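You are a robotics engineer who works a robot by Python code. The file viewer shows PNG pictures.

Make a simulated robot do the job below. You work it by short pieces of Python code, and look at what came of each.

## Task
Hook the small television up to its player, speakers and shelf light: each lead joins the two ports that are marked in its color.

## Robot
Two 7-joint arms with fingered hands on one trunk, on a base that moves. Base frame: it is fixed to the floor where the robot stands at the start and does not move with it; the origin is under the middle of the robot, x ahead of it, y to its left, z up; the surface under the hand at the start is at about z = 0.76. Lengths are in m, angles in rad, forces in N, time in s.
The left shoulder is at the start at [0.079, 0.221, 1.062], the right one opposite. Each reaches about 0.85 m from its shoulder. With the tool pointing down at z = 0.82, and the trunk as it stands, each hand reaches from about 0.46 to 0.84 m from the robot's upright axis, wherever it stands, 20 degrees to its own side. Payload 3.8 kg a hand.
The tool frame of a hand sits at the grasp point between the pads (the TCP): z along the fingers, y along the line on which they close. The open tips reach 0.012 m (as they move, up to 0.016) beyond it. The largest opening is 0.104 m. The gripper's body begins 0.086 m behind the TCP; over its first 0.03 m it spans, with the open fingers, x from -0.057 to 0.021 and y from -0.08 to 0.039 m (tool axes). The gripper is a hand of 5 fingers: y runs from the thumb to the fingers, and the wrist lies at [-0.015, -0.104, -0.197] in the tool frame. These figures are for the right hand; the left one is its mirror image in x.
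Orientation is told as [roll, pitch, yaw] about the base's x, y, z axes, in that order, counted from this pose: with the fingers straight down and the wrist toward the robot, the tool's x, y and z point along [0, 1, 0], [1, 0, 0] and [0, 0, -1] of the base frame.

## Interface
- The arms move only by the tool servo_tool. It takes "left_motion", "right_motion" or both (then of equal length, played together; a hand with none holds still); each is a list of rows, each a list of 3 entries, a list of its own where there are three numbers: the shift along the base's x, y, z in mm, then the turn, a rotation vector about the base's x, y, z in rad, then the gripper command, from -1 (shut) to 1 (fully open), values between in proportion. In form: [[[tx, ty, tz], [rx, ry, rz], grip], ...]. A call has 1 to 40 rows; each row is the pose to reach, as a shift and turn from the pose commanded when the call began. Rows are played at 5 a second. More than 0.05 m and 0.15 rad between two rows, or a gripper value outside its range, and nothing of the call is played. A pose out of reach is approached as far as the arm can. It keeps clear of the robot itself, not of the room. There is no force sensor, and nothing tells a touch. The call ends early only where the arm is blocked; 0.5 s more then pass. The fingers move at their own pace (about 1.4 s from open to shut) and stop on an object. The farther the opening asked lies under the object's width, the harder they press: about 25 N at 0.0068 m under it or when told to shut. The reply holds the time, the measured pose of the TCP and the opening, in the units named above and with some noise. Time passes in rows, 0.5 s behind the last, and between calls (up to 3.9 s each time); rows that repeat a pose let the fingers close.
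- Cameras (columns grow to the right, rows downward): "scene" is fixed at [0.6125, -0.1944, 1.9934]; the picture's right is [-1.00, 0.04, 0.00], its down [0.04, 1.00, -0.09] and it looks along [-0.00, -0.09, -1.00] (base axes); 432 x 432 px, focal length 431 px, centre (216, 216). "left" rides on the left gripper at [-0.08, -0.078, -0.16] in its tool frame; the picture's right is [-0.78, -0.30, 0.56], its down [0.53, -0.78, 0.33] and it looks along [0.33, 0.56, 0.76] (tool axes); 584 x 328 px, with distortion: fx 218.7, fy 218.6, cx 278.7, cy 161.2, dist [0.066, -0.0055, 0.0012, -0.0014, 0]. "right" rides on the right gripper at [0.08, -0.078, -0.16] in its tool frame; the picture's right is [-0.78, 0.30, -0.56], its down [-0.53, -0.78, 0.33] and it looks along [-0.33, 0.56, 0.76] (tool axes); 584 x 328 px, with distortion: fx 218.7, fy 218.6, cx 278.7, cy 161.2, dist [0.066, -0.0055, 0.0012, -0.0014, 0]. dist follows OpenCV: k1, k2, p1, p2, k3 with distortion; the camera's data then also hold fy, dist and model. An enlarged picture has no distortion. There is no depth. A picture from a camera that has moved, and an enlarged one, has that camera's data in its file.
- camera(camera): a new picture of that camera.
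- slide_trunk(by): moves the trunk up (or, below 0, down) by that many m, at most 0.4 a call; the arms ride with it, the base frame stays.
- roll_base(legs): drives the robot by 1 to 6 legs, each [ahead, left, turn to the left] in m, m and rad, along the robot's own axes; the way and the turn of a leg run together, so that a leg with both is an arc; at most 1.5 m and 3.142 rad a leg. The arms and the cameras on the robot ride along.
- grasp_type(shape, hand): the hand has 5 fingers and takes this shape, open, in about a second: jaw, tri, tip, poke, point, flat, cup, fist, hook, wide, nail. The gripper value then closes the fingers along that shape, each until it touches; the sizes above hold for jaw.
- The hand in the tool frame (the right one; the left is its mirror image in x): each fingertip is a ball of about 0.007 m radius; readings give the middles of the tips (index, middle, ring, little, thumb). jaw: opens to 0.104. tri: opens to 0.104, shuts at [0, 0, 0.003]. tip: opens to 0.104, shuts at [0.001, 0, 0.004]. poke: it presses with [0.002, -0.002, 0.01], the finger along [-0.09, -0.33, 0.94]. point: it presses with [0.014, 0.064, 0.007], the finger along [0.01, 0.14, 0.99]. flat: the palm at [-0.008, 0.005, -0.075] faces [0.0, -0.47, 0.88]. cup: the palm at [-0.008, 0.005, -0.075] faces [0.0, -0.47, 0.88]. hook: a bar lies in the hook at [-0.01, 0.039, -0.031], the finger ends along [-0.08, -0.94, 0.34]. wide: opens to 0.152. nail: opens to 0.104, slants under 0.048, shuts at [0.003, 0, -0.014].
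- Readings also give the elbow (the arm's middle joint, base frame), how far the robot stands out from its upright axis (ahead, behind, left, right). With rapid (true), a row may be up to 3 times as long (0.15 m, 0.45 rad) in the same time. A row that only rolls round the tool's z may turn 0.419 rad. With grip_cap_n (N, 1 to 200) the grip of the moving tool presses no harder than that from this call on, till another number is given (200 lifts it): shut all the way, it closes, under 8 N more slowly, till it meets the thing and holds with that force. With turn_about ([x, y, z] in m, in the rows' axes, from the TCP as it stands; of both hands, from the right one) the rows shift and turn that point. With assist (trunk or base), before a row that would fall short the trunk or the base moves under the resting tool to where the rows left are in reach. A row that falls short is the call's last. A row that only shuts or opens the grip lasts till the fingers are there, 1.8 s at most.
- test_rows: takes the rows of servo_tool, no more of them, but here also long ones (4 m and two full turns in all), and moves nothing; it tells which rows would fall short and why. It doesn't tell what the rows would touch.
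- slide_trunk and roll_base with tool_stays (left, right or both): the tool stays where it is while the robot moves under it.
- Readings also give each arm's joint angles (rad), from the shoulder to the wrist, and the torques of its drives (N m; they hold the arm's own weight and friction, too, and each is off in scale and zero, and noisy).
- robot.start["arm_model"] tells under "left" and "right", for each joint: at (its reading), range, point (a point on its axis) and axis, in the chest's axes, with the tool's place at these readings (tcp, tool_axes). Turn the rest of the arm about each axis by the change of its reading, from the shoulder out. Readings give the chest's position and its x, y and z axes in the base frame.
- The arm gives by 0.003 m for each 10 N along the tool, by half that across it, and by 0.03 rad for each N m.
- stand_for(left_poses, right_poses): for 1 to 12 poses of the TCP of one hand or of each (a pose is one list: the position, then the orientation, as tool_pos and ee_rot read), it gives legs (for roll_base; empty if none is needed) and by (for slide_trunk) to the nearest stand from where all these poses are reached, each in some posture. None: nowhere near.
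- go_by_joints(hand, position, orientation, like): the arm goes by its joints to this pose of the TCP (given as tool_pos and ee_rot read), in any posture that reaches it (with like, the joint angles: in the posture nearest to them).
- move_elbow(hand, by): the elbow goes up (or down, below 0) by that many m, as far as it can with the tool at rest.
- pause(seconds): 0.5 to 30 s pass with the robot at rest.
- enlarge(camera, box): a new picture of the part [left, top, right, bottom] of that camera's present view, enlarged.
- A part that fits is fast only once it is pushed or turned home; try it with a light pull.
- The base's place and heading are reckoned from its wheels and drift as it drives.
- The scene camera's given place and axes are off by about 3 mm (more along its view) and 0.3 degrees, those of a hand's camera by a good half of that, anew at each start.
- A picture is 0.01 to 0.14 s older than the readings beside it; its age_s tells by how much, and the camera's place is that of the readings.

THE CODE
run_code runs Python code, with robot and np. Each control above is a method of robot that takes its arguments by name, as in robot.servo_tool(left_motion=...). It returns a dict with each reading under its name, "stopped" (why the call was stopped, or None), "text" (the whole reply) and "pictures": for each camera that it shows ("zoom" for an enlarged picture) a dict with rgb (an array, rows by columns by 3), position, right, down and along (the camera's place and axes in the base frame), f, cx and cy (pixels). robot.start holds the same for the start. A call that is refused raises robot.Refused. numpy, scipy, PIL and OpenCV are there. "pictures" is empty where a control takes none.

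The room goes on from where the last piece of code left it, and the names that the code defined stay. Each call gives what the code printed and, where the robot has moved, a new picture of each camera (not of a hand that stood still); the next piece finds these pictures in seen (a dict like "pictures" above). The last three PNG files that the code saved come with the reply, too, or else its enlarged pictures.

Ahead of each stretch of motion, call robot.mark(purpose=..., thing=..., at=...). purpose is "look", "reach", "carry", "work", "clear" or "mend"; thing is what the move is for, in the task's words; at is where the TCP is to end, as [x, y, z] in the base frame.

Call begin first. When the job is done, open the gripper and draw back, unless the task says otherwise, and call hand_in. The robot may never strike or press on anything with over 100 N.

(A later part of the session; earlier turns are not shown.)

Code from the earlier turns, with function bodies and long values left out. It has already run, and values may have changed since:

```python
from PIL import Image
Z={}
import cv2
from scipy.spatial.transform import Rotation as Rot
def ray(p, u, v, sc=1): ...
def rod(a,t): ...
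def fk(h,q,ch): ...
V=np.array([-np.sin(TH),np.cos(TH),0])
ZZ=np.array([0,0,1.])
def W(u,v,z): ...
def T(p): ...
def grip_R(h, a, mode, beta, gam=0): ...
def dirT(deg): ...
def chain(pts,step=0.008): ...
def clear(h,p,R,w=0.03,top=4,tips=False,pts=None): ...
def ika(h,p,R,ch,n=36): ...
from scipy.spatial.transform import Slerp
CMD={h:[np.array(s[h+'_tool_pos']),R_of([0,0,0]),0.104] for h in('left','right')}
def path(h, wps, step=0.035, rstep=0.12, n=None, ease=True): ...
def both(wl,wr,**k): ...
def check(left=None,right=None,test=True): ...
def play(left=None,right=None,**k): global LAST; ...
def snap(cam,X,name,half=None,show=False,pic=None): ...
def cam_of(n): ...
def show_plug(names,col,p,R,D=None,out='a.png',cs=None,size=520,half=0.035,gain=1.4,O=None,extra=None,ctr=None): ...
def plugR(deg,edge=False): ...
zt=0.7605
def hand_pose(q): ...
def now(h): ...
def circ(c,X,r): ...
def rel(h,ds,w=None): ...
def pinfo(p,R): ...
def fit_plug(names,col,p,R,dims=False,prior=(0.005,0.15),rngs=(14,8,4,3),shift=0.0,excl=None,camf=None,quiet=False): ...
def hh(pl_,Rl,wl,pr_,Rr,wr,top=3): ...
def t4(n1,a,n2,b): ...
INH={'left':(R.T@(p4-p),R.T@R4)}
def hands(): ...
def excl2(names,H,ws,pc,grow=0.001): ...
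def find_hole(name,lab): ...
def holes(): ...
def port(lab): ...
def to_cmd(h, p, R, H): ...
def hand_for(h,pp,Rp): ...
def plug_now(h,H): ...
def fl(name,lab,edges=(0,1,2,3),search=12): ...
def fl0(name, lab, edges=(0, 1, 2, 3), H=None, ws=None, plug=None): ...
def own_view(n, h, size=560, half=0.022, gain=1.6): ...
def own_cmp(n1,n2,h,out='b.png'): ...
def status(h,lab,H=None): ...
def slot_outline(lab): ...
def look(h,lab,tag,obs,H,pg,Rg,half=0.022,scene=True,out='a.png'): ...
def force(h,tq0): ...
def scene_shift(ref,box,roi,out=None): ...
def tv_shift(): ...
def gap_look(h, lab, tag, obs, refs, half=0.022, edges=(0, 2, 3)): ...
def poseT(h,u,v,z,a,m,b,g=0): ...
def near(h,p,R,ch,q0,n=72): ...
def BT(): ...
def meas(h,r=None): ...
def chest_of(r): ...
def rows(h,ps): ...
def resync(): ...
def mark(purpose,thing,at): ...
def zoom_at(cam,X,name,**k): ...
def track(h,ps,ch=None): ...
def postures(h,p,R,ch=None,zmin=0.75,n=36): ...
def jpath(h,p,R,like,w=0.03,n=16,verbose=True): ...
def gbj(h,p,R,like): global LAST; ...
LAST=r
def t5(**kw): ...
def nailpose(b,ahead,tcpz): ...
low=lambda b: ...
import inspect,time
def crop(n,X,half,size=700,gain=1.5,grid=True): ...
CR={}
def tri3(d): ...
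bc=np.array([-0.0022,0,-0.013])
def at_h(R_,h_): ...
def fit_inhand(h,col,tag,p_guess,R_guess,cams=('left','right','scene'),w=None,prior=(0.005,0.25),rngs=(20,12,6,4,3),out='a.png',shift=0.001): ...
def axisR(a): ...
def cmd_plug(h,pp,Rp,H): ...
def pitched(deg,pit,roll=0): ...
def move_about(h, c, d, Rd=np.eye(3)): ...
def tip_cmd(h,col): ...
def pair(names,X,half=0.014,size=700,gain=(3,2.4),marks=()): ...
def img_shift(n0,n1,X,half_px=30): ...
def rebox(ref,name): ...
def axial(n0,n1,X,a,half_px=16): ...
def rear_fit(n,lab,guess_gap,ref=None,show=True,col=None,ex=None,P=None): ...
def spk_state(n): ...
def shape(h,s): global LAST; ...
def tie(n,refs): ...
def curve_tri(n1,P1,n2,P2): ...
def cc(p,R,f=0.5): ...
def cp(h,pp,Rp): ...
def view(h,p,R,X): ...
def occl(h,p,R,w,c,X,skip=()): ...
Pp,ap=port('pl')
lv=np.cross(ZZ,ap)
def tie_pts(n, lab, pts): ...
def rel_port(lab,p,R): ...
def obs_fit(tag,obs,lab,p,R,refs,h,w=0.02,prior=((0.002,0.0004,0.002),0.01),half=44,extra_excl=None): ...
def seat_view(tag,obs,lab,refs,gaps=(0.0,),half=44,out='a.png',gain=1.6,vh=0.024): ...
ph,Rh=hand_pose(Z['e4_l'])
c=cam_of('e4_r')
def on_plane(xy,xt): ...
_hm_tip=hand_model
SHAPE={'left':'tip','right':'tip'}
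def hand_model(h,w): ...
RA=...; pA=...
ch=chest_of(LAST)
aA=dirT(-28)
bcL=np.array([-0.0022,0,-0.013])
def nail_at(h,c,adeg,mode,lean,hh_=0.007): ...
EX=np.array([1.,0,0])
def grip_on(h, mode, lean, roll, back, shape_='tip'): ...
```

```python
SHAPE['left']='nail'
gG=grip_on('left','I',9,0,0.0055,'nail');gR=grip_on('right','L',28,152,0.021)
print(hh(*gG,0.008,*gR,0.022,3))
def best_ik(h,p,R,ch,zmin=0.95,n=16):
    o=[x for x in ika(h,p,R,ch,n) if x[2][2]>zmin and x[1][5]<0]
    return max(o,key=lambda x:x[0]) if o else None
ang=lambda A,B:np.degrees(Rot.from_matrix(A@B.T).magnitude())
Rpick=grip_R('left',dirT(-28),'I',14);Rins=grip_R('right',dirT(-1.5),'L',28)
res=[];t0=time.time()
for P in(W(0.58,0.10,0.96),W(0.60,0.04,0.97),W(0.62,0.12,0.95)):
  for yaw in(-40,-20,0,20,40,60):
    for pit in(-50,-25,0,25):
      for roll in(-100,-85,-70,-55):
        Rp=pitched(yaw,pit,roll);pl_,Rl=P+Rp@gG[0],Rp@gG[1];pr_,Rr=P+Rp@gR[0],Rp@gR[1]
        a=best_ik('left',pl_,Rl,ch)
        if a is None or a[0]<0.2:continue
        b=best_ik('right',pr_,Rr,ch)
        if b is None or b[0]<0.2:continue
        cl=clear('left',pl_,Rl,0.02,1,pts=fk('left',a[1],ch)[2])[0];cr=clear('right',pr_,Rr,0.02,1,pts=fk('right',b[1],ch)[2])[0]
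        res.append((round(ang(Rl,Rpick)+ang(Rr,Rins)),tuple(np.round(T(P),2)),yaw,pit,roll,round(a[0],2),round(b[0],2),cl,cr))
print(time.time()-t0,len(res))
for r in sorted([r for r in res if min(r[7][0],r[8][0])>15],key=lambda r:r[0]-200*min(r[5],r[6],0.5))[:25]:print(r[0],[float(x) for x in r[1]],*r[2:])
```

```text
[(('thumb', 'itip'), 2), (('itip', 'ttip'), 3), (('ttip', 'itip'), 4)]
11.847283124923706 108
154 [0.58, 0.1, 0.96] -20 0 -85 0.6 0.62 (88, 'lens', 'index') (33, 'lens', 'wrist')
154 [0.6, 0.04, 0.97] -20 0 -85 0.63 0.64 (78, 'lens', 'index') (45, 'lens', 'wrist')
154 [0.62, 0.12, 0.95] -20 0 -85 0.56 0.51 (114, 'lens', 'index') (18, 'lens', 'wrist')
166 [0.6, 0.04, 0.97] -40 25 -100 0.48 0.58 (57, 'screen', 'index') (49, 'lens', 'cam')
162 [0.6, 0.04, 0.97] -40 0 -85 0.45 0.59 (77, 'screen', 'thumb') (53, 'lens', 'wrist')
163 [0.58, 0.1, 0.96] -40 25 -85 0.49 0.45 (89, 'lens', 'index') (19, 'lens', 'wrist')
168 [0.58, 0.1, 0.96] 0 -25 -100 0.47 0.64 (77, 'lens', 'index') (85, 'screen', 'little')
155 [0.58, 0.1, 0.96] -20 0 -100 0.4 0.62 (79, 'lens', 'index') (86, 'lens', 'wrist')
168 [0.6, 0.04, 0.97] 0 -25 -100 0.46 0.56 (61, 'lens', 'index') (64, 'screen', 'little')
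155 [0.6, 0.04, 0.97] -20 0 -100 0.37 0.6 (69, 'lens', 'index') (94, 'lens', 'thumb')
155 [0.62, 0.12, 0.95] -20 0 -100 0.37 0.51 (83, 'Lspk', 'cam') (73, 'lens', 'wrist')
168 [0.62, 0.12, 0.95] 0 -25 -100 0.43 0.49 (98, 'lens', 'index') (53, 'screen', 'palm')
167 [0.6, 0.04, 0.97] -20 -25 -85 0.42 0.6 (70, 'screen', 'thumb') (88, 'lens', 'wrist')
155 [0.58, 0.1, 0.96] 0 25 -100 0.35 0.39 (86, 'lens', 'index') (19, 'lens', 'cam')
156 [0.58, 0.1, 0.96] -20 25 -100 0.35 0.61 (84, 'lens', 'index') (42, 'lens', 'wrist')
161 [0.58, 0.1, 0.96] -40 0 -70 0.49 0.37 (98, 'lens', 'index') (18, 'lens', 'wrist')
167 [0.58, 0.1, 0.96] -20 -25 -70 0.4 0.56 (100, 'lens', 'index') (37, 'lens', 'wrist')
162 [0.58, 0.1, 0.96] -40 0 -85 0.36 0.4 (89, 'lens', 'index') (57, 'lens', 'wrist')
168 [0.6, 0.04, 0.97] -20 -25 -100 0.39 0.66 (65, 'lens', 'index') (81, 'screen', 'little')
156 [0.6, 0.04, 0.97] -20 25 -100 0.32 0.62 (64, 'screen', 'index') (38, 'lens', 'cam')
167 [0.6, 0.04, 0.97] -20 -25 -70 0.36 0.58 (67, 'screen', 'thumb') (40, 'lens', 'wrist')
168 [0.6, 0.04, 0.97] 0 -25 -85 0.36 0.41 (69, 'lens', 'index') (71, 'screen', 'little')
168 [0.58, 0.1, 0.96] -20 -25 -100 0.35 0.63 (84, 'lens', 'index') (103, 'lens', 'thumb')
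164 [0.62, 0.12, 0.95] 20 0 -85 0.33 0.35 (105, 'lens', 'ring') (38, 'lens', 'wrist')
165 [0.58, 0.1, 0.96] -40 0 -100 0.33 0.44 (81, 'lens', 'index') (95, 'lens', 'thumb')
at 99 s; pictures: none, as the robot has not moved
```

```python
SHAPE['left']='tip'
def Rx(h,psi,tilt=0,tdir=0):
    # fingers down, tool x at table yaw psi; then tipped so the fingers point by tilt toward table yaw tdir
    x=dirT(psi);z=-ZZ;R=np.array([x,np.cross(z,x),z]).T;return rod(np.cross(dirT(tdir),ZZ),np.radians(tilt))@R
print(ang(Rx('left',152,14,-28),grip_R('left',dirT(-28),'I',14)))
pPick,RPick=nail_at('left',pA-aA*0.0058,-28,'I',14)
p,R,w=CMD['left'];p=p+ap*0.002+lv*0.0015
wl=[(p-ap*0.008+ZZ*0.035,R,0.032),(W(0.435,-0.215,0.905),Rx('left',3,12,0),0.032),(W(0.54,-0.08,0.935),Rx('left',30,0,0),0.032),(W(0.62,0.08,0.92),Rx('left',80,4,0),0.032),(W(0.71,0.175,0.865),Rx('left',130,12,-28),0.032),(pPick+ZZ*0.07-aA*0.01,RPick,0.032)]
psl=path('left',wl,step=0.04,rstep=0.135)
pr_,Rr,w=CMD['right'];psr=path('right',[(pr_+ZZ*0.035-V*0.02,Rr,0.032)],n=4);psr+=[psr[-1]]*(len(psl)-len(psr))
check(left=psl,right=psr);o=track('left',psl)
for i,x in enumerate(o):print(i,x[0],x[1],x[2],x[3],np.round(T(psl[i][0]),2))
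```

```text
1.1419309761504361e-15
left 28 rows; min clear ((15, 'player', 'itip'), 0)
right 28 rows; min clear ((0, 'player', 'itip'), 0)
hands apart 32
every row is in reach
left fingertips at the last pose, as now bent (base frame): [[0.793, -0.025, 0.821], [0.766, -0.019, 0.88], [0.751, -0.008, 0.882], [0.74, -0.001, 0.883], [0.771, -0.043, 0.821]]
right fingertips at the last pose, as now bent (base frame): [[0.466, -0.39, 0.872], [0.445, -0.413, 0.922], [0.455, -0.418, 0.937], [0.462, -0.422, 0.946], [0.456, -0.436, 0.873]]
left track: unreachable [] min margin 0.22 max jump 0.18 min clear (15, 'player', 'itip') end elbow [0.41 0.29 0.92] q [ 1.04  0.75 -0.59  1.56  0.29 -1.79  1.71]
0 0.36 0.06 (15, 'player', 'itip') [0.47 0.17 0.97] [ 0.42 -0.25  0.83]
1 0.35 0.14 (20, 'player', 'itip') [0.47 0.17 0.98] [ 0.42 -0.25  0.85]
2 0.36 0.18 (39, 'player', 'ttip') [0.47 0.18 0.99] [ 0.42 -0.23  0.88]
3 0.38 0.16 (56, 'player', 'ttip') [0.47 0.19 0.99] [ 0.43 -0.22  0.9 ]
4 0.37 0.06 (65, 'player', 'ttip') [0.47 0.21 0.99] [ 0.44 -0.2   0.91]
5 0.35 0.08 (73, 'player', 'itip') [0.46 0.23 0.98] [ 0.46 -0.18  0.92]
6 0.35 0.1 (70, 'lens', 'ttip') [0.46 0.25 0.98] [ 0.49 -0.15  0.93]
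7 0.36 0.12 (63, 'lens', 'ttip') [0.45 0.26 0.97] [ 0.51 -0.12  0.93]
8 0.38 0.11 (65, 'lens', 'ttip') [0.44 0.28 0.96] [ 0.53 -0.09  0.93]
9 0.37 0.09 (65, 'lens', 'ttip') [0.43 0.29 0.95] [ 0.55 -0.07  0.93]
10 0.34 0.09 (64, 'lens', 'ttip') [0.42 0.31 0.94] [ 0.56 -0.04  0.93]
11 0.31 0.09 (63, 'lens', 'ttip') [0.41 0.32 0.93] [ 0.57 -0.01  0.93]
12 0.28 0.08 (59, 'screen', 'ring') [0.39 0.32 0.93] [0.58 0.01 0.93]
13 0.27 0.07 (56, 'screen', 'index') [0.38 0.33 0.92] [0.59 0.04 0.93]
14 0.27 0.08 (49, 'screen', 'index') [0.38 0.34 0.91] [0.61 0.06 0.92]
15 0.25 0.08 (53, 'screen', 'index') [0.37 0.34 0.91] [0.62 0.08 0.92]
16 0.24 0.07 (64, 'screen', 'index') [0.37 0.34 0.91] [0.63 0.09 0.92]
17 0.25 0.07 (80, 'screen', 'index') [0.36 0.34 0.91] [0.64 0.11 0.91]
18 0.25 0.08 (89, 'table', 'arm') [0.36 0.35 0.9 ] [0.65 0.13 0.9 ]
19 0.25 0.08 (83, 'screen', 'cam') [0.36 0.35 0.9 ] [0.67 0.14 0.9 ]
20 0.25 0.09 (68, 'screen', 'cam') [0.35 0.35 0.9 ] [0.68 0.15 0.89]
21 0.25 0.09 (54, 'screen', 'cam') [0.36 0.35 0.9 ] [0.69 0.16 0.88]
22 0.25 0.09 (44, 'screen', 'cam') [0.36 0.34 0.9 ] [0.7  0.17 0.87]
23 0.24 0.09 (38, 'screen', 'cam') [0.37 0.34 0.91] [0.71 0.18 0.86]
24 0.23 0.09 (37, 'screen', 'cam') [0.38 0.33 0.91] [0.73 0.18 0.85]
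25 0.23 0.09 (35, 'screen', 'cam') [0.39 0.32 0.91] [0.74 0.17 0.85]
26 0.22 0.1 (33, 'screen', 'cam') [0.4  0.31 0.92] [0.75 0.17 0.83]
27 0.22 0.11 (30, 'screen', 'wrist') [0.41 0.29 0.92] [0.77 0.16 0.82]
at 99 s; pictures: scene
```

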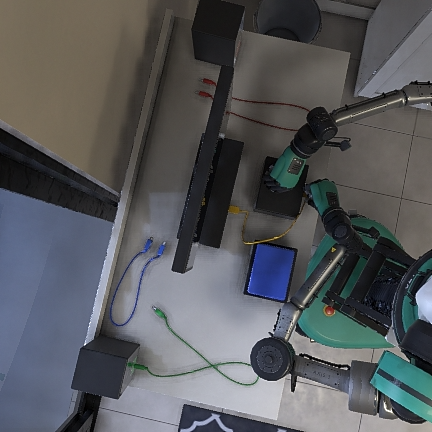

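```python
psr=path('right',[(pr_+ZZ*0.02,Rr,0.032),(pr_+ZZ*0.045-V*0.02,Rr,0.032)],n=4);psr+=[psr[-1]]*(len(psl)-len(psr))
check(left=psl,right=psr,test=False)
p,R,w=CMD['left']
mark('clear','yellow plug at player',wl[0][0])
play(left=[(p,R,0.032)]+psl[:3],right=[CMD['right']]+psr[:3])
mark('reach','green plug',wl[-1][0])
psl=path('left',wl[1:],step=0.04,rstep=0.135);psr=[psr[-1]]*len(psl)
play(left=psl,right=psr)
shape('left','nail');SHAPE['left']='nail'
snap('left',pA-aA*0.01,'g1_l',half=30);snap('right',pA-aA*0.01,'g1_r');snap('scene',pA,'g1_s')
p,R,D=fit_plug(['g1_l','g1_r','g0_s'],'g',pA,RA,shift=[0.001,0.002,0.0003],rngs=(20,12,6,4,3),prior=((0.005,0.005,0.002),(0.01,0.1,0.25)))
print(pinfo(p,R));show_plug(['g1_l','g1_r','g1_s'],'g',p,R,O=fit_plug.O|{'g1_s':[]},cs=fit_plug.cs,half=0.035)
q=robot.enlarge(camera='scene',box=[215,140,345,270])['pictures']['zoom'];Image.fromarray(cv2.resize(q['rgb'],None,fx=2,fy=2,interpolation=cv2.INTER_CUBIC)).save('b.png')
```

```text
left 28 rows; min clear ((15, 'player', 'itip'), 0)
right 28 rows; min clear ((4, 'player', 'itip'), 0)
hands apart 30
left T [ 0.4254 -0.2339  0.8844] err mm [0.9 0.3 1.9] rot [-0.191  0.439  0.482] w 0.035 q [ 1.58  0.46 -1.35  2.17  0.9  -1.28  0.41] elb [0.48 0.19 1.01]
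right T [ 0.5454 -0.2781  0.8761] err mm [ 0.2 -0.5 -0.5] rot [-0.235 -0.332  0.546] w 0.0319 q [ 1.6   0.93 -1.32  1.78  1.9  -1.02 -1.35] elb [ 0.17 -0.52  1.03]
left T [0.7655 0.1592 0.8238] err mm [-1.8 -0.3 -0.6] rot [-0.274 -0.256  0.566] w 0.035 q [ 1.4   0.96 -1.15  1.57  0.65 -1.67  1.97] elb [0.43 0.33 1.  ]
right T [ 0.545  -0.2891  0.8844] err mm [-0.2 -1.  -0.2] rot [-0.235 -0.332  0.546] w 0.0319 q [ 1.64  0.95 -1.34  1.77  1.95 -1.03 -1.38] elb [ 0.17 -0.52  1.03]
shape nail None 0.0979
fit {'g1_l': (73, 0.26), 'g1_r': (71, 0.2), 'g0_s': (77, 0.16)} shifts [-0.26  1.47 -1.52  2.06 -0.17  0.17] sd mm [0.31 0.31 0.82] deg [0.6 0.6 0.3]
front [0.78   0.152  0.7696] yaw -27.9 pitch 0.1 roll -0.1
at 109 s; pictures: scene, right, left, a.png, b.png
```

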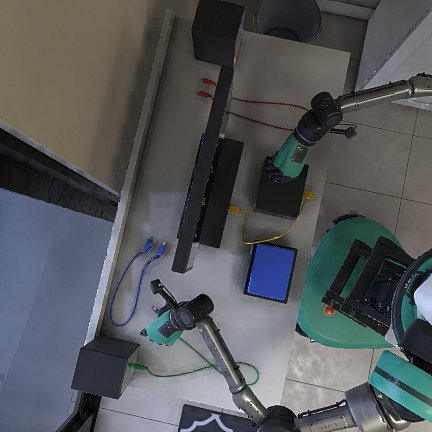

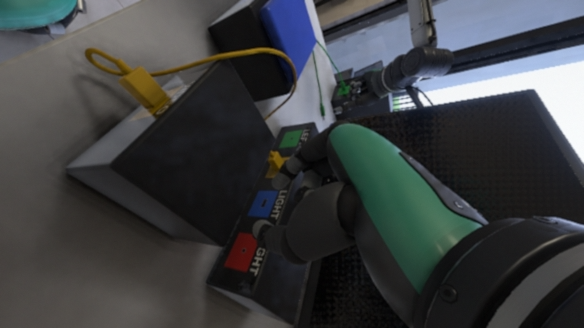

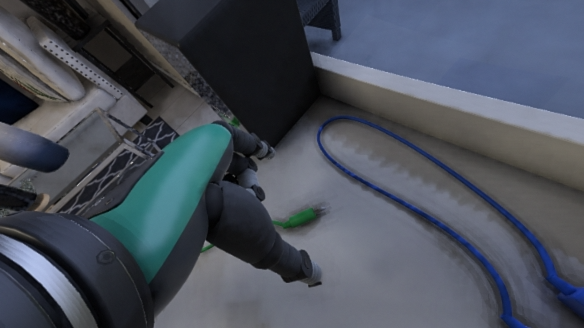

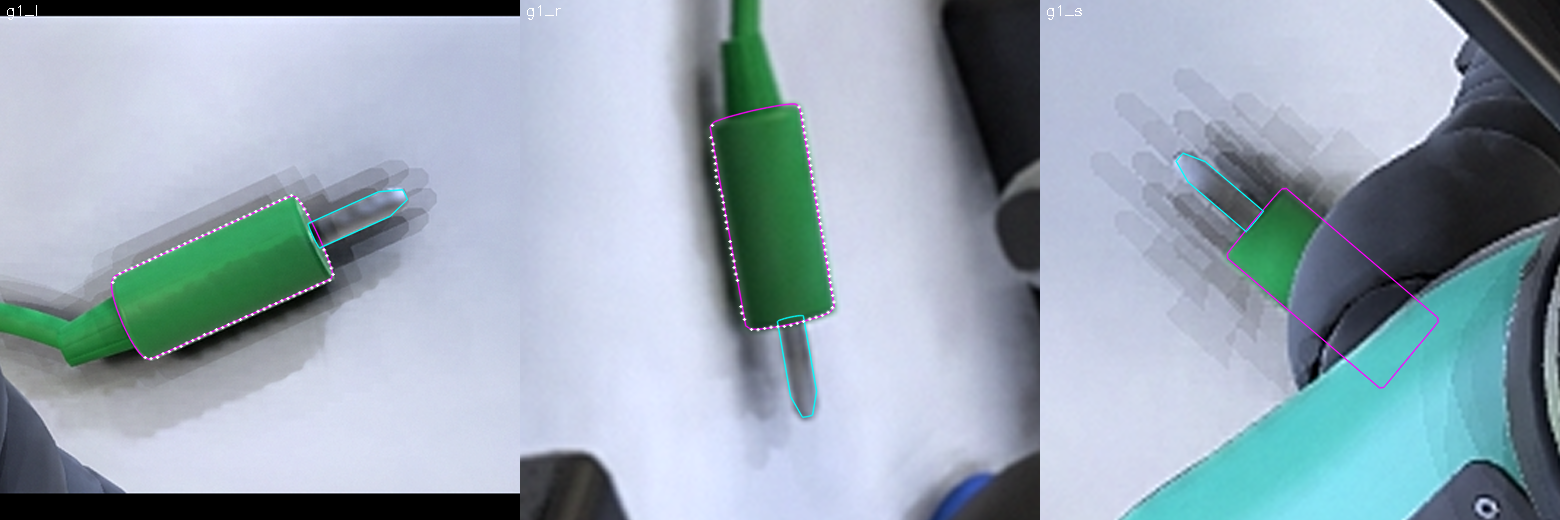

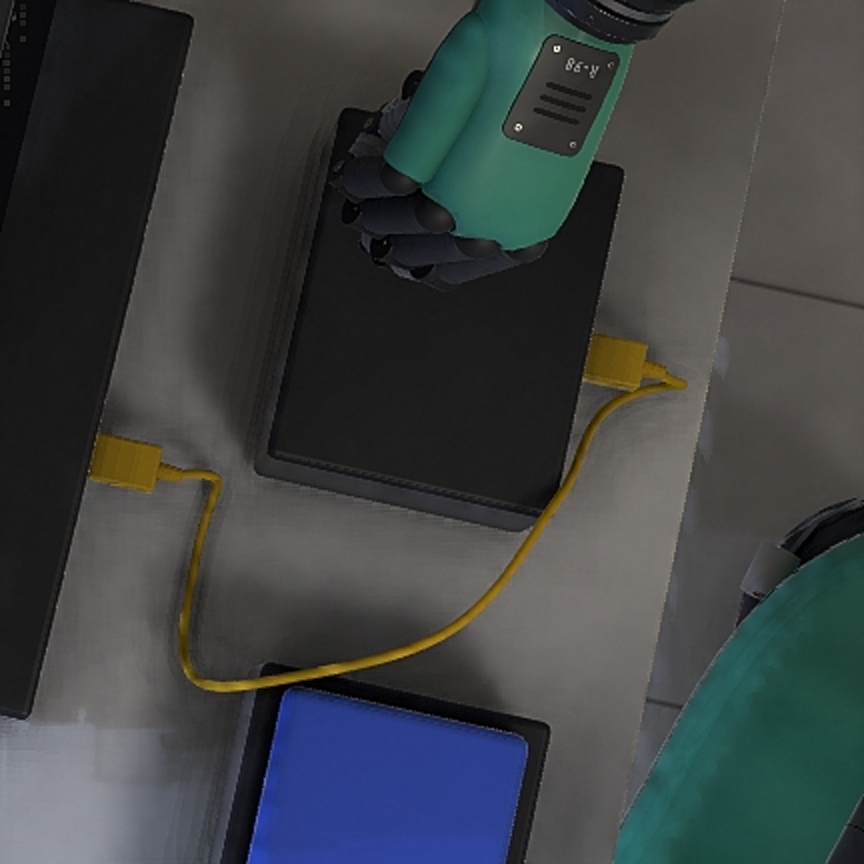

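```python
pA=W(0.7803,0.1523,0.766);aA=dirT(-28);lA=np.cross(ZZ,aA)
pPick,RPick=nail_at('left',pA-aA*0.0062+lA*0.0008,-28,'I',14);pPick[2]=0.7517
p,R,w=CMD['left']
ps=[(pPick+ZZ*dz-aA*da,RPick,0.023) for dz,da in((0.062,0.008),(0.05,0.005),(0.036,0.002),(0.022,0),(0.012,0),(0.005,0),(0.0015,0),(0,0))]
check(left=ps)
tq0=np.array(LAST['left_joint torques']);mark('reach','green plug',pPick)
play(left=ps)
snap('left',pA-aA*0.01,'g2_l',half=45);snap('scene',pA,'g2_s')
ph,Rh=hand_pose(Z['g2_l']);tips=[ph+Rh@np.array(LAST['left_fingertips'][f]) for f in(0,4)]
print([T(t) for t in tips],LAST['left_fingertips'])
Image.fromarray(np.concatenate([crop(n,pA-aA*0.008,0.035,size=650,gain=1.4)[0] for n in('g2_l','g2_s')],1)).save('a.png')
p,R,D=fit_plug(['g2_l'],'g',pA,plugR(-28),rngs=(14,8,4,3),prior=((0.004,0.004,0.0005),(0.01,0.02,0.1)))
for t in tips:print('ball in plug frame',np.round(1000*R.T@(t-p),1))
```

```text
left 8 rows; min clear ((-2, 'table', 'thumb'), 7)
every row is in reach
left fingertips at the last pose, as now bent (base frame): [[0.83, 0.005, 0.75], [0.773, -0.028, 0.795], [0.758, -0.018, 0.799], [0.749, -0.011, 0.803], [0.753, -0.082, 0.75]]
left T [0.7748 0.1542 0.7529] err mm [-1.3 -1.2  1.2] rot [-0.275 -0.256  0.566] w 0.0229 q [ 1.29  0.89 -1.18  1.46  0.57 -1.54  2.02] elb [0.42 0.32 0.97]
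[array([0.7846, 0.1711, 0.7664]), array([0.7658, 0.1396, 0.7684])] [[-0.0033, 0.0176, -0.014], [0.0089, -0.005, -0.0473], [0.0251, -0.0071, -0.055], [0.0359, -0.0078, -0.0619], [-0.0021, -0.0191, -0.0164]]
fit {'g2_l': (39, 0.4)} shifts [0. 0.] sd mm [0.15 0.26 0.48] deg [0.6 1.1 0.7]
ball in plug frame [-4.5 19.2  0. ]
ball in plug frame [ -6.6 -17.5   2. ]
at 111 s; pictures: scene, left, a.png
```

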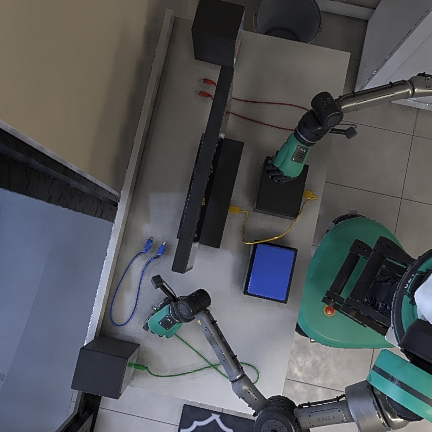

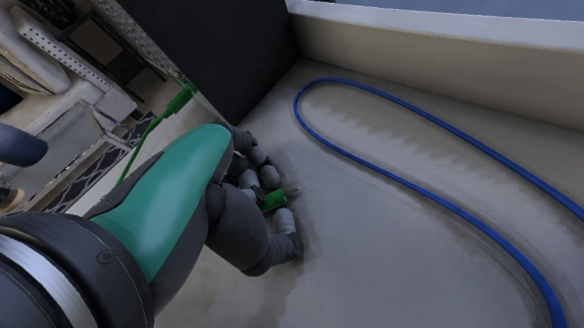

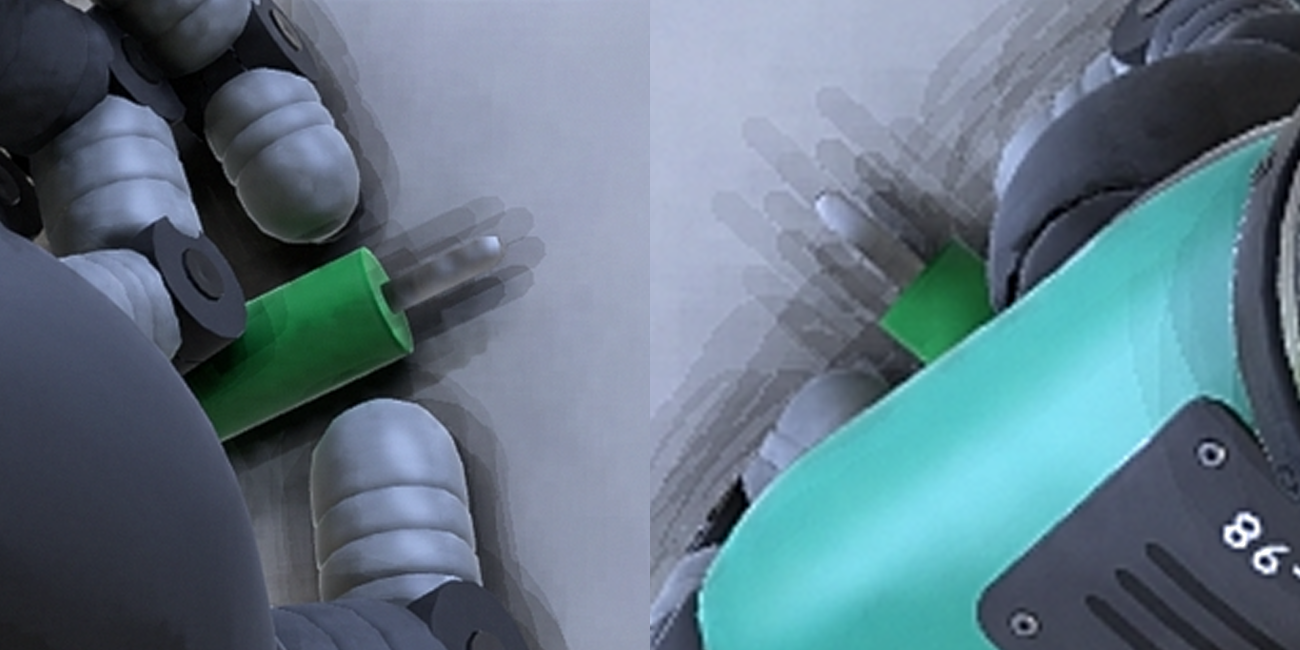

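```python
p,R,w=CMD['left'];p=p-aA*0.0008-ZZ*0.0006
play(left=[(p,R,0.023),(p,R,0.0)],grip_cap_n=5)
mark('carry','green plug to television',p+ZZ*0.024)
play(left=rel('left',[[0,0,8],[0,0,16],[0,0,24]],0.0))
print(LAST['left_fingertips'])
ph,Rh=hand_pose(now('left'));pc=ph+Rh@bc
pg,Rg,Hl=fit_inhand('left','g','g3',pc+aA*0.0065-ZZ*0.002,plugR(-28),rngs=(16,10,6,4,3))
def level_round(h):
    ax=INH[h][1][:,0];ly=np.array([0,1.,0])*np.sign(INH[h][1][1,1]);ly-=ax*(ly@ax);ly/=np.linalg.norm(ly);INH[h]=(INH[h][0],np.array([ax,ly,np.cross(ax,ly)]).T)
level_round('left')
Pm=W(0.59,0.07,0.97);Rm=pitched(-20,0,-88)
pl_m,Rl_m=hand_for('left',Pm,Rm);pr_m,Rr_m=Pm+Rm@gR[0],Rm@gR[1]
wl=[cp('left',W(0.765,0.165,0.83),pitched(-28,0,-10)),cp('left',W(0.67,0.13,0.93),pitched(-24,0,-55)),(pl_m,Rl_m,0.0)]
wr=[(W(0.55,-0.19,0.95),Slerp([0,1],Rot.from_matrix([CMD['right'][1],Rr_m]))(0.3).as_matrix(),0.03),(pr_m-Rr_m[:,2]*0.045,Rr_m,0.026)]
psl,psr=both(wl,wr,step=0.035,rstep=0.125);check(psl,psr);track('left',psl);track('right',psr)
print(hh(pl_m,Rl_m,0.008,pr_m,Rr_m,0.022))
```

```text
left T [0.7749 0.154  0.7533] err mm [-0.5 -1.8  2.2] rot [-0.278 -0.257  0.566] w 0.0139 q [ 1.29  0.89 -1.17  1.46  0.57 -1.54  2.02] elb [0.42 0.32 0.97]
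left T [0.7753 0.1556 0.7743] err mm [-0.1 -0.3 -0.8] rot [-0.273 -0.256  0.566] w 0.0085 q [ 1.34  0.91 -1.19  1.48  0.6  -1.57  2.  ] elb [0.43 0.32 0.98]
[[-0.003, 0.0102, -0.0134], [0.0089, -0.0038, -0.0527], [0.0254, -0.0075, -0.0602], [0.0362, -0.0083, -0.0664], [-0.0025, -0.013, -0.0151]]
fit {'g3_l': (22, 0.1), 'g3_r': (26, 0.14), 'g3_s': (10, 0.23)} shifts [-0.   -0.    0.38 -0.57 -0.37  0.74] sd mm [0.21 0.78 1.24] deg [11.2  2.1  1.5]
front [0.7802 0.1512 0.7892] yaw -26.8 pitch 1.8 roll 1.7 | in hand front mm [ -8.3  -2.4 -12.6] axis [-0.978  0.02   0.208]
left 15 rows; min clear ((34, 'Lspk', 'index'), 1)
right 15 rows; min clear ((50, 'player', 'ttip'), 0)
hands apart 29
every row is in reach
left fingertips at the last pose, as now bent (base frame): [[0.586, -0.072, 0.958], [0.589, -0.032, 0.972], [0.577, -0.02, 0.975], [0.569, -0.01, 0.976], [0.585, -0.072, 0.98]]
right fingertips at the last pose, as now bent (base frame): [[0.541, -0.072, 1.011], [0.496, -0.11, 1.009], [0.496, -0.128, 1.012], [0.497, -0.14, 1.014], [0.529, -0.09, 0.969]]
left track: unreachable [] min margin 0.29 max jump 0.12 min clear (34, 'Lspk', 'index') end elbow [0.32 0.41 0.96] q [ 0.46  1.19  0.05  1.9   2.05 -1.45  2.14]
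right track: unreachable [] min margin 0.32 max jump 0.55 min clear (50, 'player', 'ttip') end elbow [ 0.3  -0.41  1.09] q [ 1.97  0.36 -1.96  2.06  2.32  0.8  -0.95]
[(('itip', 'ttip'), 2), (('thumb', 'itip'), 3), (('thumb', 'index'), 3)]
at 112 s; pictures: scene, left, a.png
```

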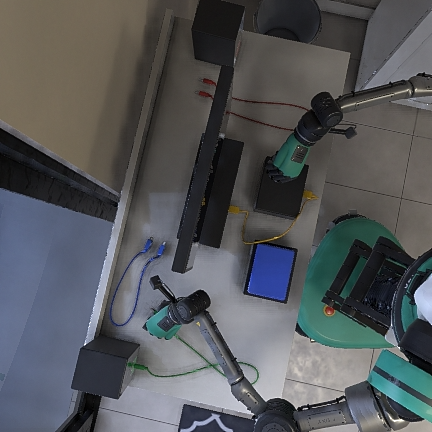

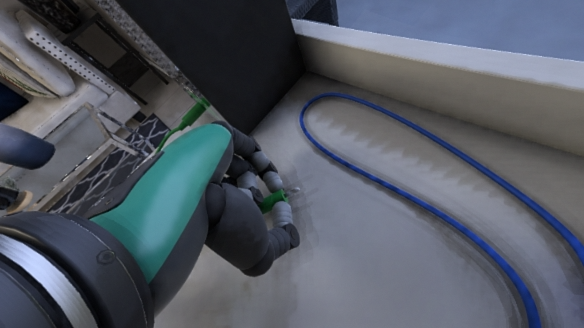

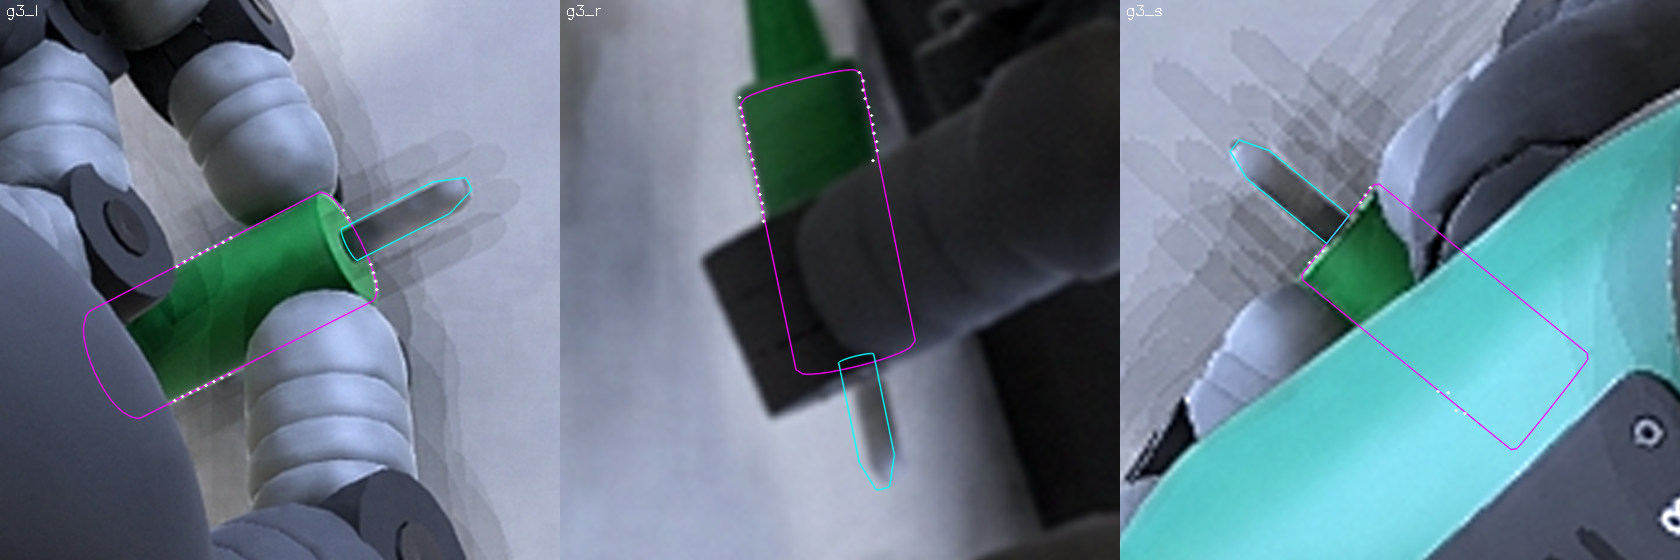

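```python
mark('carry','green plug to the right hand',pl_m)
play(left=psl[:1],grip_cap_n=12) if False else None
r=play(left=psl,right=psr,grip_cap_n=12)
H=hands();pg,Rg=plug_now('left',H)
pg,Rg,Hl=fit_inhand('left','g','g4',pg,Rg,rngs=(18,12,6,4,3),prior=(0.003,0.2))
```

```text
left T [0.5796 0.0602 0.9664] err mm [-0.6  1.5 -0.6] rot [0.302 0.465 0.394] w 0.0057 q [ 1.    1.53 -0.7   1.9   2.36 -1.2   1.96] elb [0.31 0.44 1.06]
right T [0.5349 0.0477 0.9923] err mm [-0.9 -1.7  1.6] rot [-0.509 -0.442 -0.103] w 0.0269 q [ 0.79  0.22 -0.95  2.07  0.36 -0.34  0.06] elb [ 0.2  -0.34  0.82]
fit {'g4_l': (26, 0.23), 'g4_r': (24, 0.47), 'g4_s': (30, 0.12)} shifts [-0.   -0.   -0.08 -0.08 -0.62 -0.28] sd mm [0.18 0.44 0.69] deg [6.5 0.9 0.9]
front [0.5898 0.0695 0.9689] yaw -17.7 pitch 5.9 roll -86.0 | in hand front mm [ -8.1  -2.9 -10.9] axis [-0.984 -0.082  0.161]
at 116 s; pictures: scene, right, left, a.png
```

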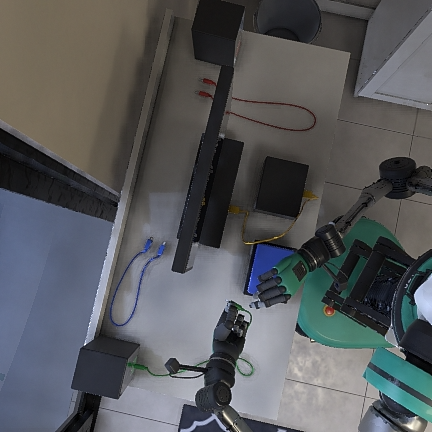

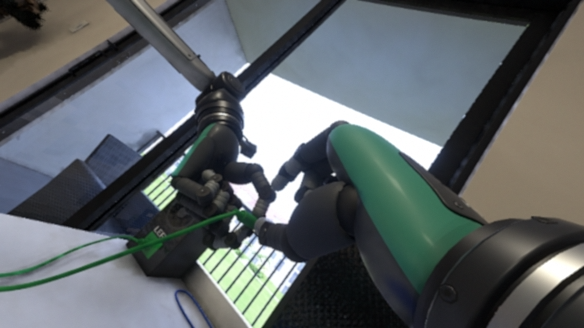

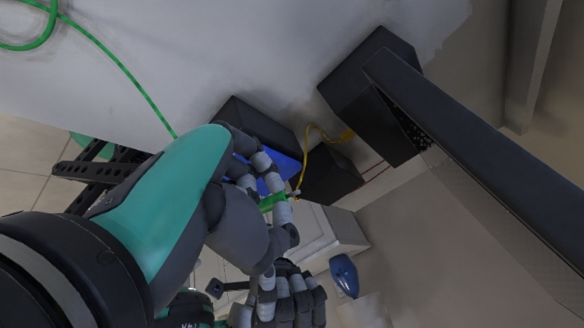

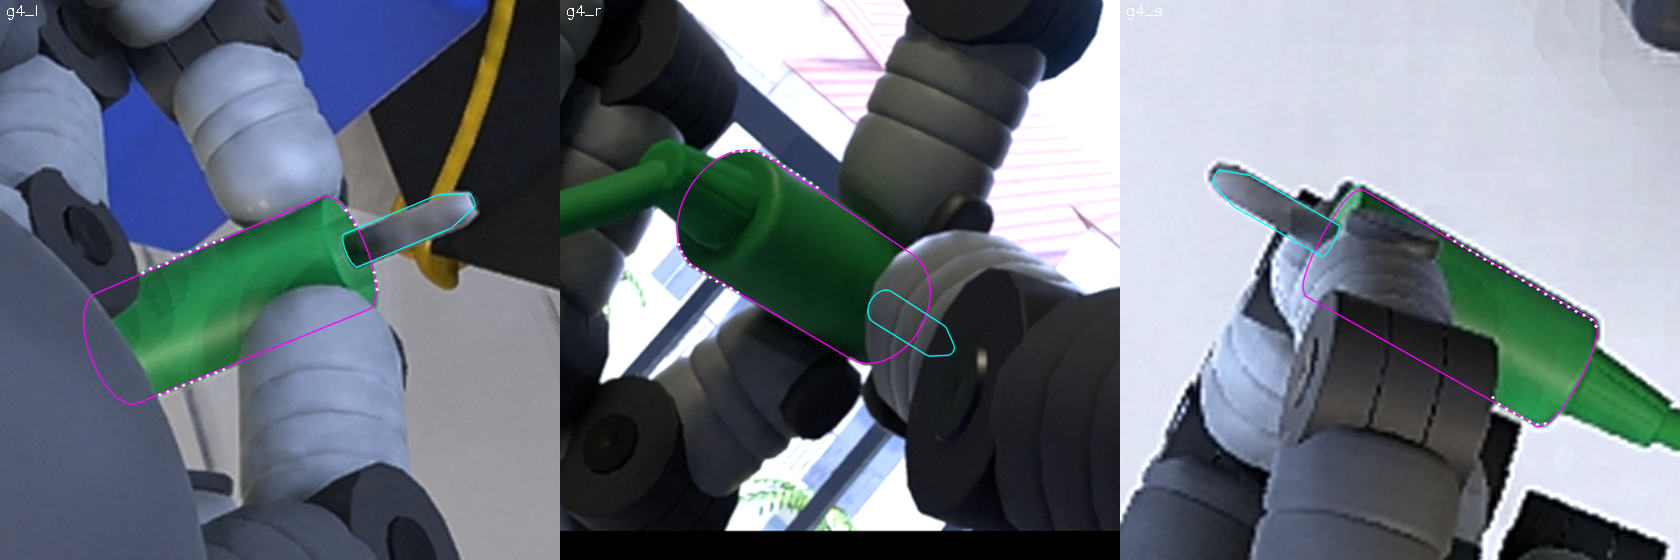

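```python
level_round('left');H=hands();H['left']=Hl;pg,Rg=plug_now('left',H)
H['right']=hand_pose(Z['g4_r'])
best=None
for th in(145,150,155,160):
    g=grip_on('right','L',28,th,0.021);pr_,Rr=pg+Rg@g[0],Rg@g[1]
    print(th,hh(*Hl,0.007,pr_,Rr,0.022,2),hh(*Hl,0.007,pr_,Rr,0.010,1),round(ang(Rr,H['right'][1]),1))
print(LAST['right_fingertips'])
g=grip_on('right','L',28,152,0.021);Rr=Rg@g[1];pr_=pg-Rg[:,0]*0.021-Rr@np.array([0.0002,-0.0008,0.0040])
pc_,Rc_=to_cmd('right',pr_,Rr,H);print('cmd-cal',np.round(1000*T(pc_-pr_),1))
ps=[(pc_-Rc_[:,2]*d,Rc_,0.024) for d in(0.034,0.022,0.011,0.004,0)]
check(right=ps)
mark('reach','green plug',pc_)
play(right=ps)
pg2,Rg2,Hl=fit_inhand('left','g','g5',pg,Rg,rngs=(10,6,4,3),prior=(0.002,0.05),out='b.png')
Hr=hand_pose(Z['g5_r']);tips=[Hr[0]+Hr[1]@np.array(LAST['right_fingertips'][f]) for f in(0,4)]
Rq=Rg@rod(EX,np.radians(152))
for t in tips:print('ball: along, side, toward own hand',np.round(1000*Rq.T@(t-pg2),1))
ims=[]
for n in('g5_l','g5_r','g5_s'):
    CR[n]=crop(n,pg-Rg[:,0]*0.018,0.035,size=600,gain=1.3);im=CR[n][0].copy()
    for t in tips:cv2.polylines(im,[np.round(CR[n][2](circ(cam_of(n),t,0.0072))*8).astype(np.int32)],True,(255,0,255),1,cv2.LINE_AA,3)
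    ims.append(im)
Image.fromarray(np.concatenate(ims,1)).save('a.png')
```

```text
145 [(('mid', 'itip'), 2), (('itip', 'ttip'), 2)] [(('mid', 'itip'), -1)] 9.0
150 [(('itip', 'ttip'), 2), (('mid', 'itip'), 3)] [(('mid', 'itip'), 0)] 6.4
155 [(('itip', 'ttip'), 1), (('thumb', 'itip'), 3)] [(('mid', 'itip'), 1)] 7.1
160 [(('itip', 'ttip'), 1), (('index', 'ttip'), 2)] [(('itip', 'ttip'), 1)] 10.5
[[-0.0005, 0.0213, 0.0042], [-0.0089, -0.0032, -0.048], [-0.0248, -0.0063, -0.056], [-0.0363, -0.0092, -0.0605], [0.0014, -0.0216, 0.0027]]
cmd-cal [ 1.9  0.5 -2. ]
right 5 rows; min clear ((35, 'lens', 'wrist'), 4)
every row is in reach
right fingertips at the last pose, as now bent (base frame): [[0.577, -0.056, 0.985], [0.534, -0.095, 0.983], [0.535, -0.113, 0.987], [0.536, -0.125, 0.99], [0.57, -0.074, 0.948]]
right T [0.5689 0.0756 0.9685] err mm [-0.1  1.4  1.7] rot [-0.481 -0.472 -0.119] w 0.023 q [ 0.92  0.19 -1.07  1.84  0.4  -0.11  0.01] elb [ 0.23 -0.34  0.84]
fit {'g5_l': (22, 0.22), 'g5_r': (30, 0.54), 'g5_s': (23, 0.11)} shifts [ 0.    0.    0.1  -0.58 -0.67 -0.19] sd mm [0.23 0.31 0.57] deg [2.7 0.6 0.5]
front [0.5897 0.069  0.9686] yaw -18.9 pitch 5.9 roll -86.7 | in hand front mm [ -7.9  -2.7 -10.5] axis [-0.98  -0.083  0.182]
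ball: along, side, toward own hand [-21.6  21.3  -1. ]
ball: along, side, toward own hand [-21.5 -17.9  -1. ]
at 118 s; pictures: scene, right, b.png, a.png
```

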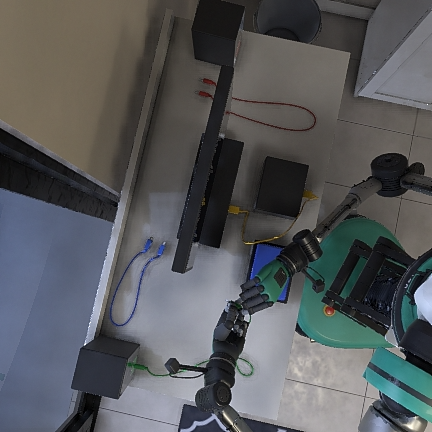

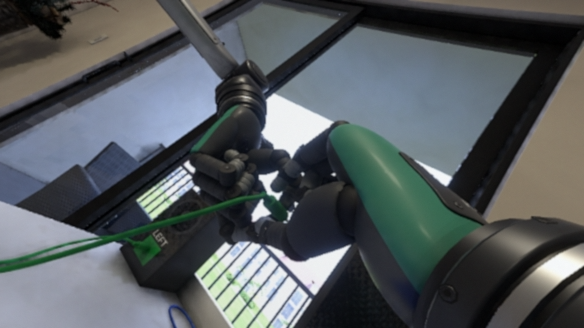

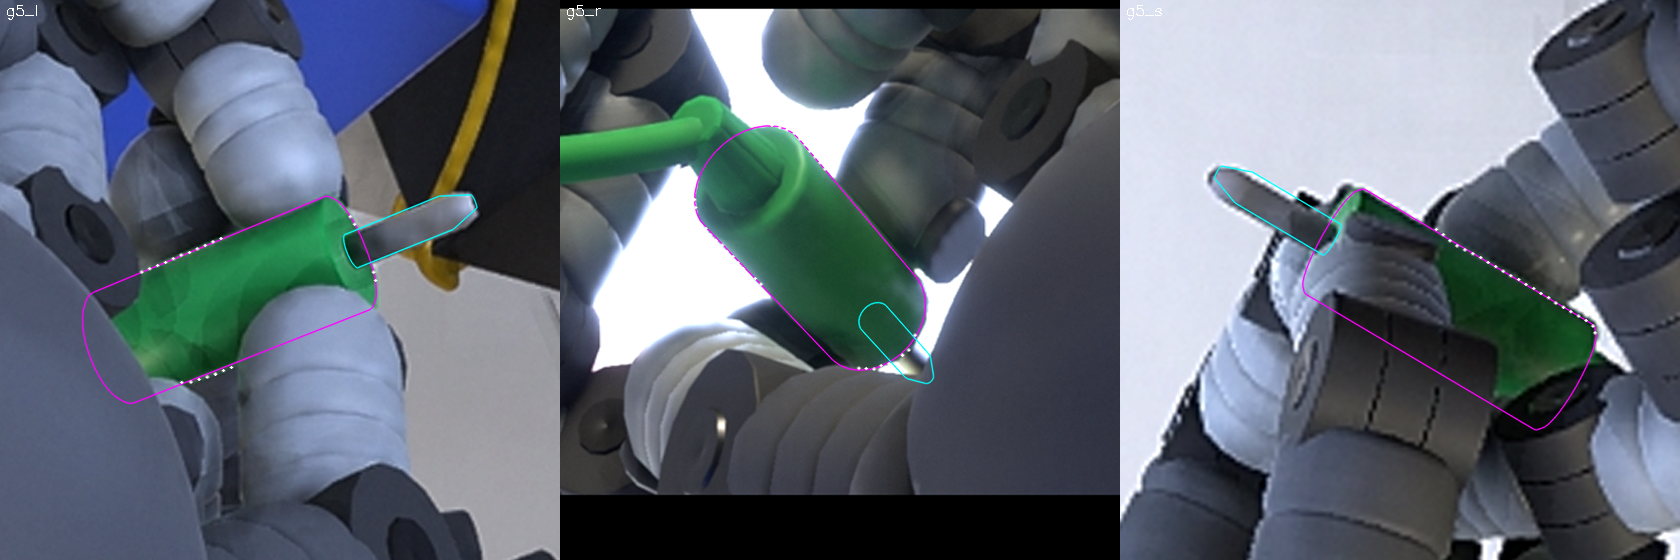

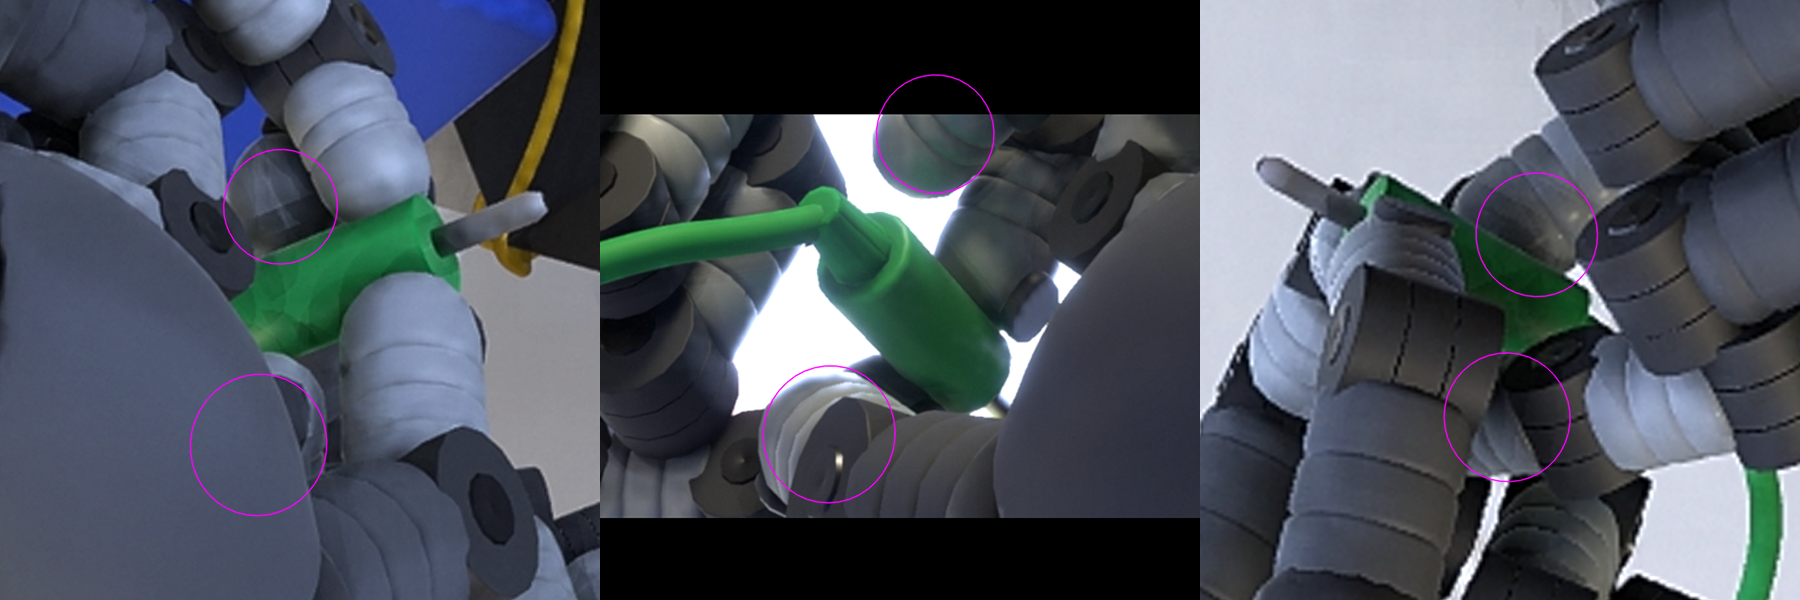

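```python
play(right=rel('right',[[0,0,0],[0,0,0]],0.0),grip_cap_n=200)
print(LAST['right_fingertips'],LAST['left_width'])
pg2,Rg2,Hl=fit_inhand('left','g','g6',pg2,Rg2,rngs=(12,6,4,3),prior=(0.002,0.1),out='b.png')
Hr=hand_pose(Z['g6_r']);tips=[Hr[0]+Hr[1]@np.array(LAST['right_fingertips'][f]) for f in(0,4)]
Rq=Rg2@rod(EX,np.radians(152))
for t in tips:print('ball: along, side, toward own hand',np.round(1000*Rq.T@(t-pg2),1))
```

```text
right T [0.569  0.0756 0.9684] err mm [-0.   1.4  1.6] rot [-0.479 -0.473 -0.117] w 0.0046 q [ 0.92  0.18 -1.07  1.84  0.4  -0.11  0.01] elb [ 0.23 -0.34  0.84]
[[0.0011, 0.0082, 0.0035], [-0.0084, -0.0022, -0.058], [-0.0249, -0.0063, -0.0648], [-0.0351, -0.0067, -0.0709], [0.0002, -0.0113, 0.0031]] 0.006
fit {'g6_l': (18, 0.12), 'g6_r': (16, 0.44), 'g6_s': (20, 0.09)} shifts [ 0.   -0.   -0.04 -0.87 -0.11  0.22] sd mm [0.25 0.49 0.75] deg [4.9 1.  1.2]
front [0.5897 0.0692 0.969 ] yaw -15.3 pitch 4.3 roll -87.6 | in hand front mm [ -7.9  -2.8 -10.7] axis [-0.991 -0.052  0.122]
ball: along, side, toward own hand [-22.4   9.6  -3. ]
ball: along, side, toward own hand [-21.7  -9.9  -2.1]
at 120 s; pictures: scene, right, b.png
```

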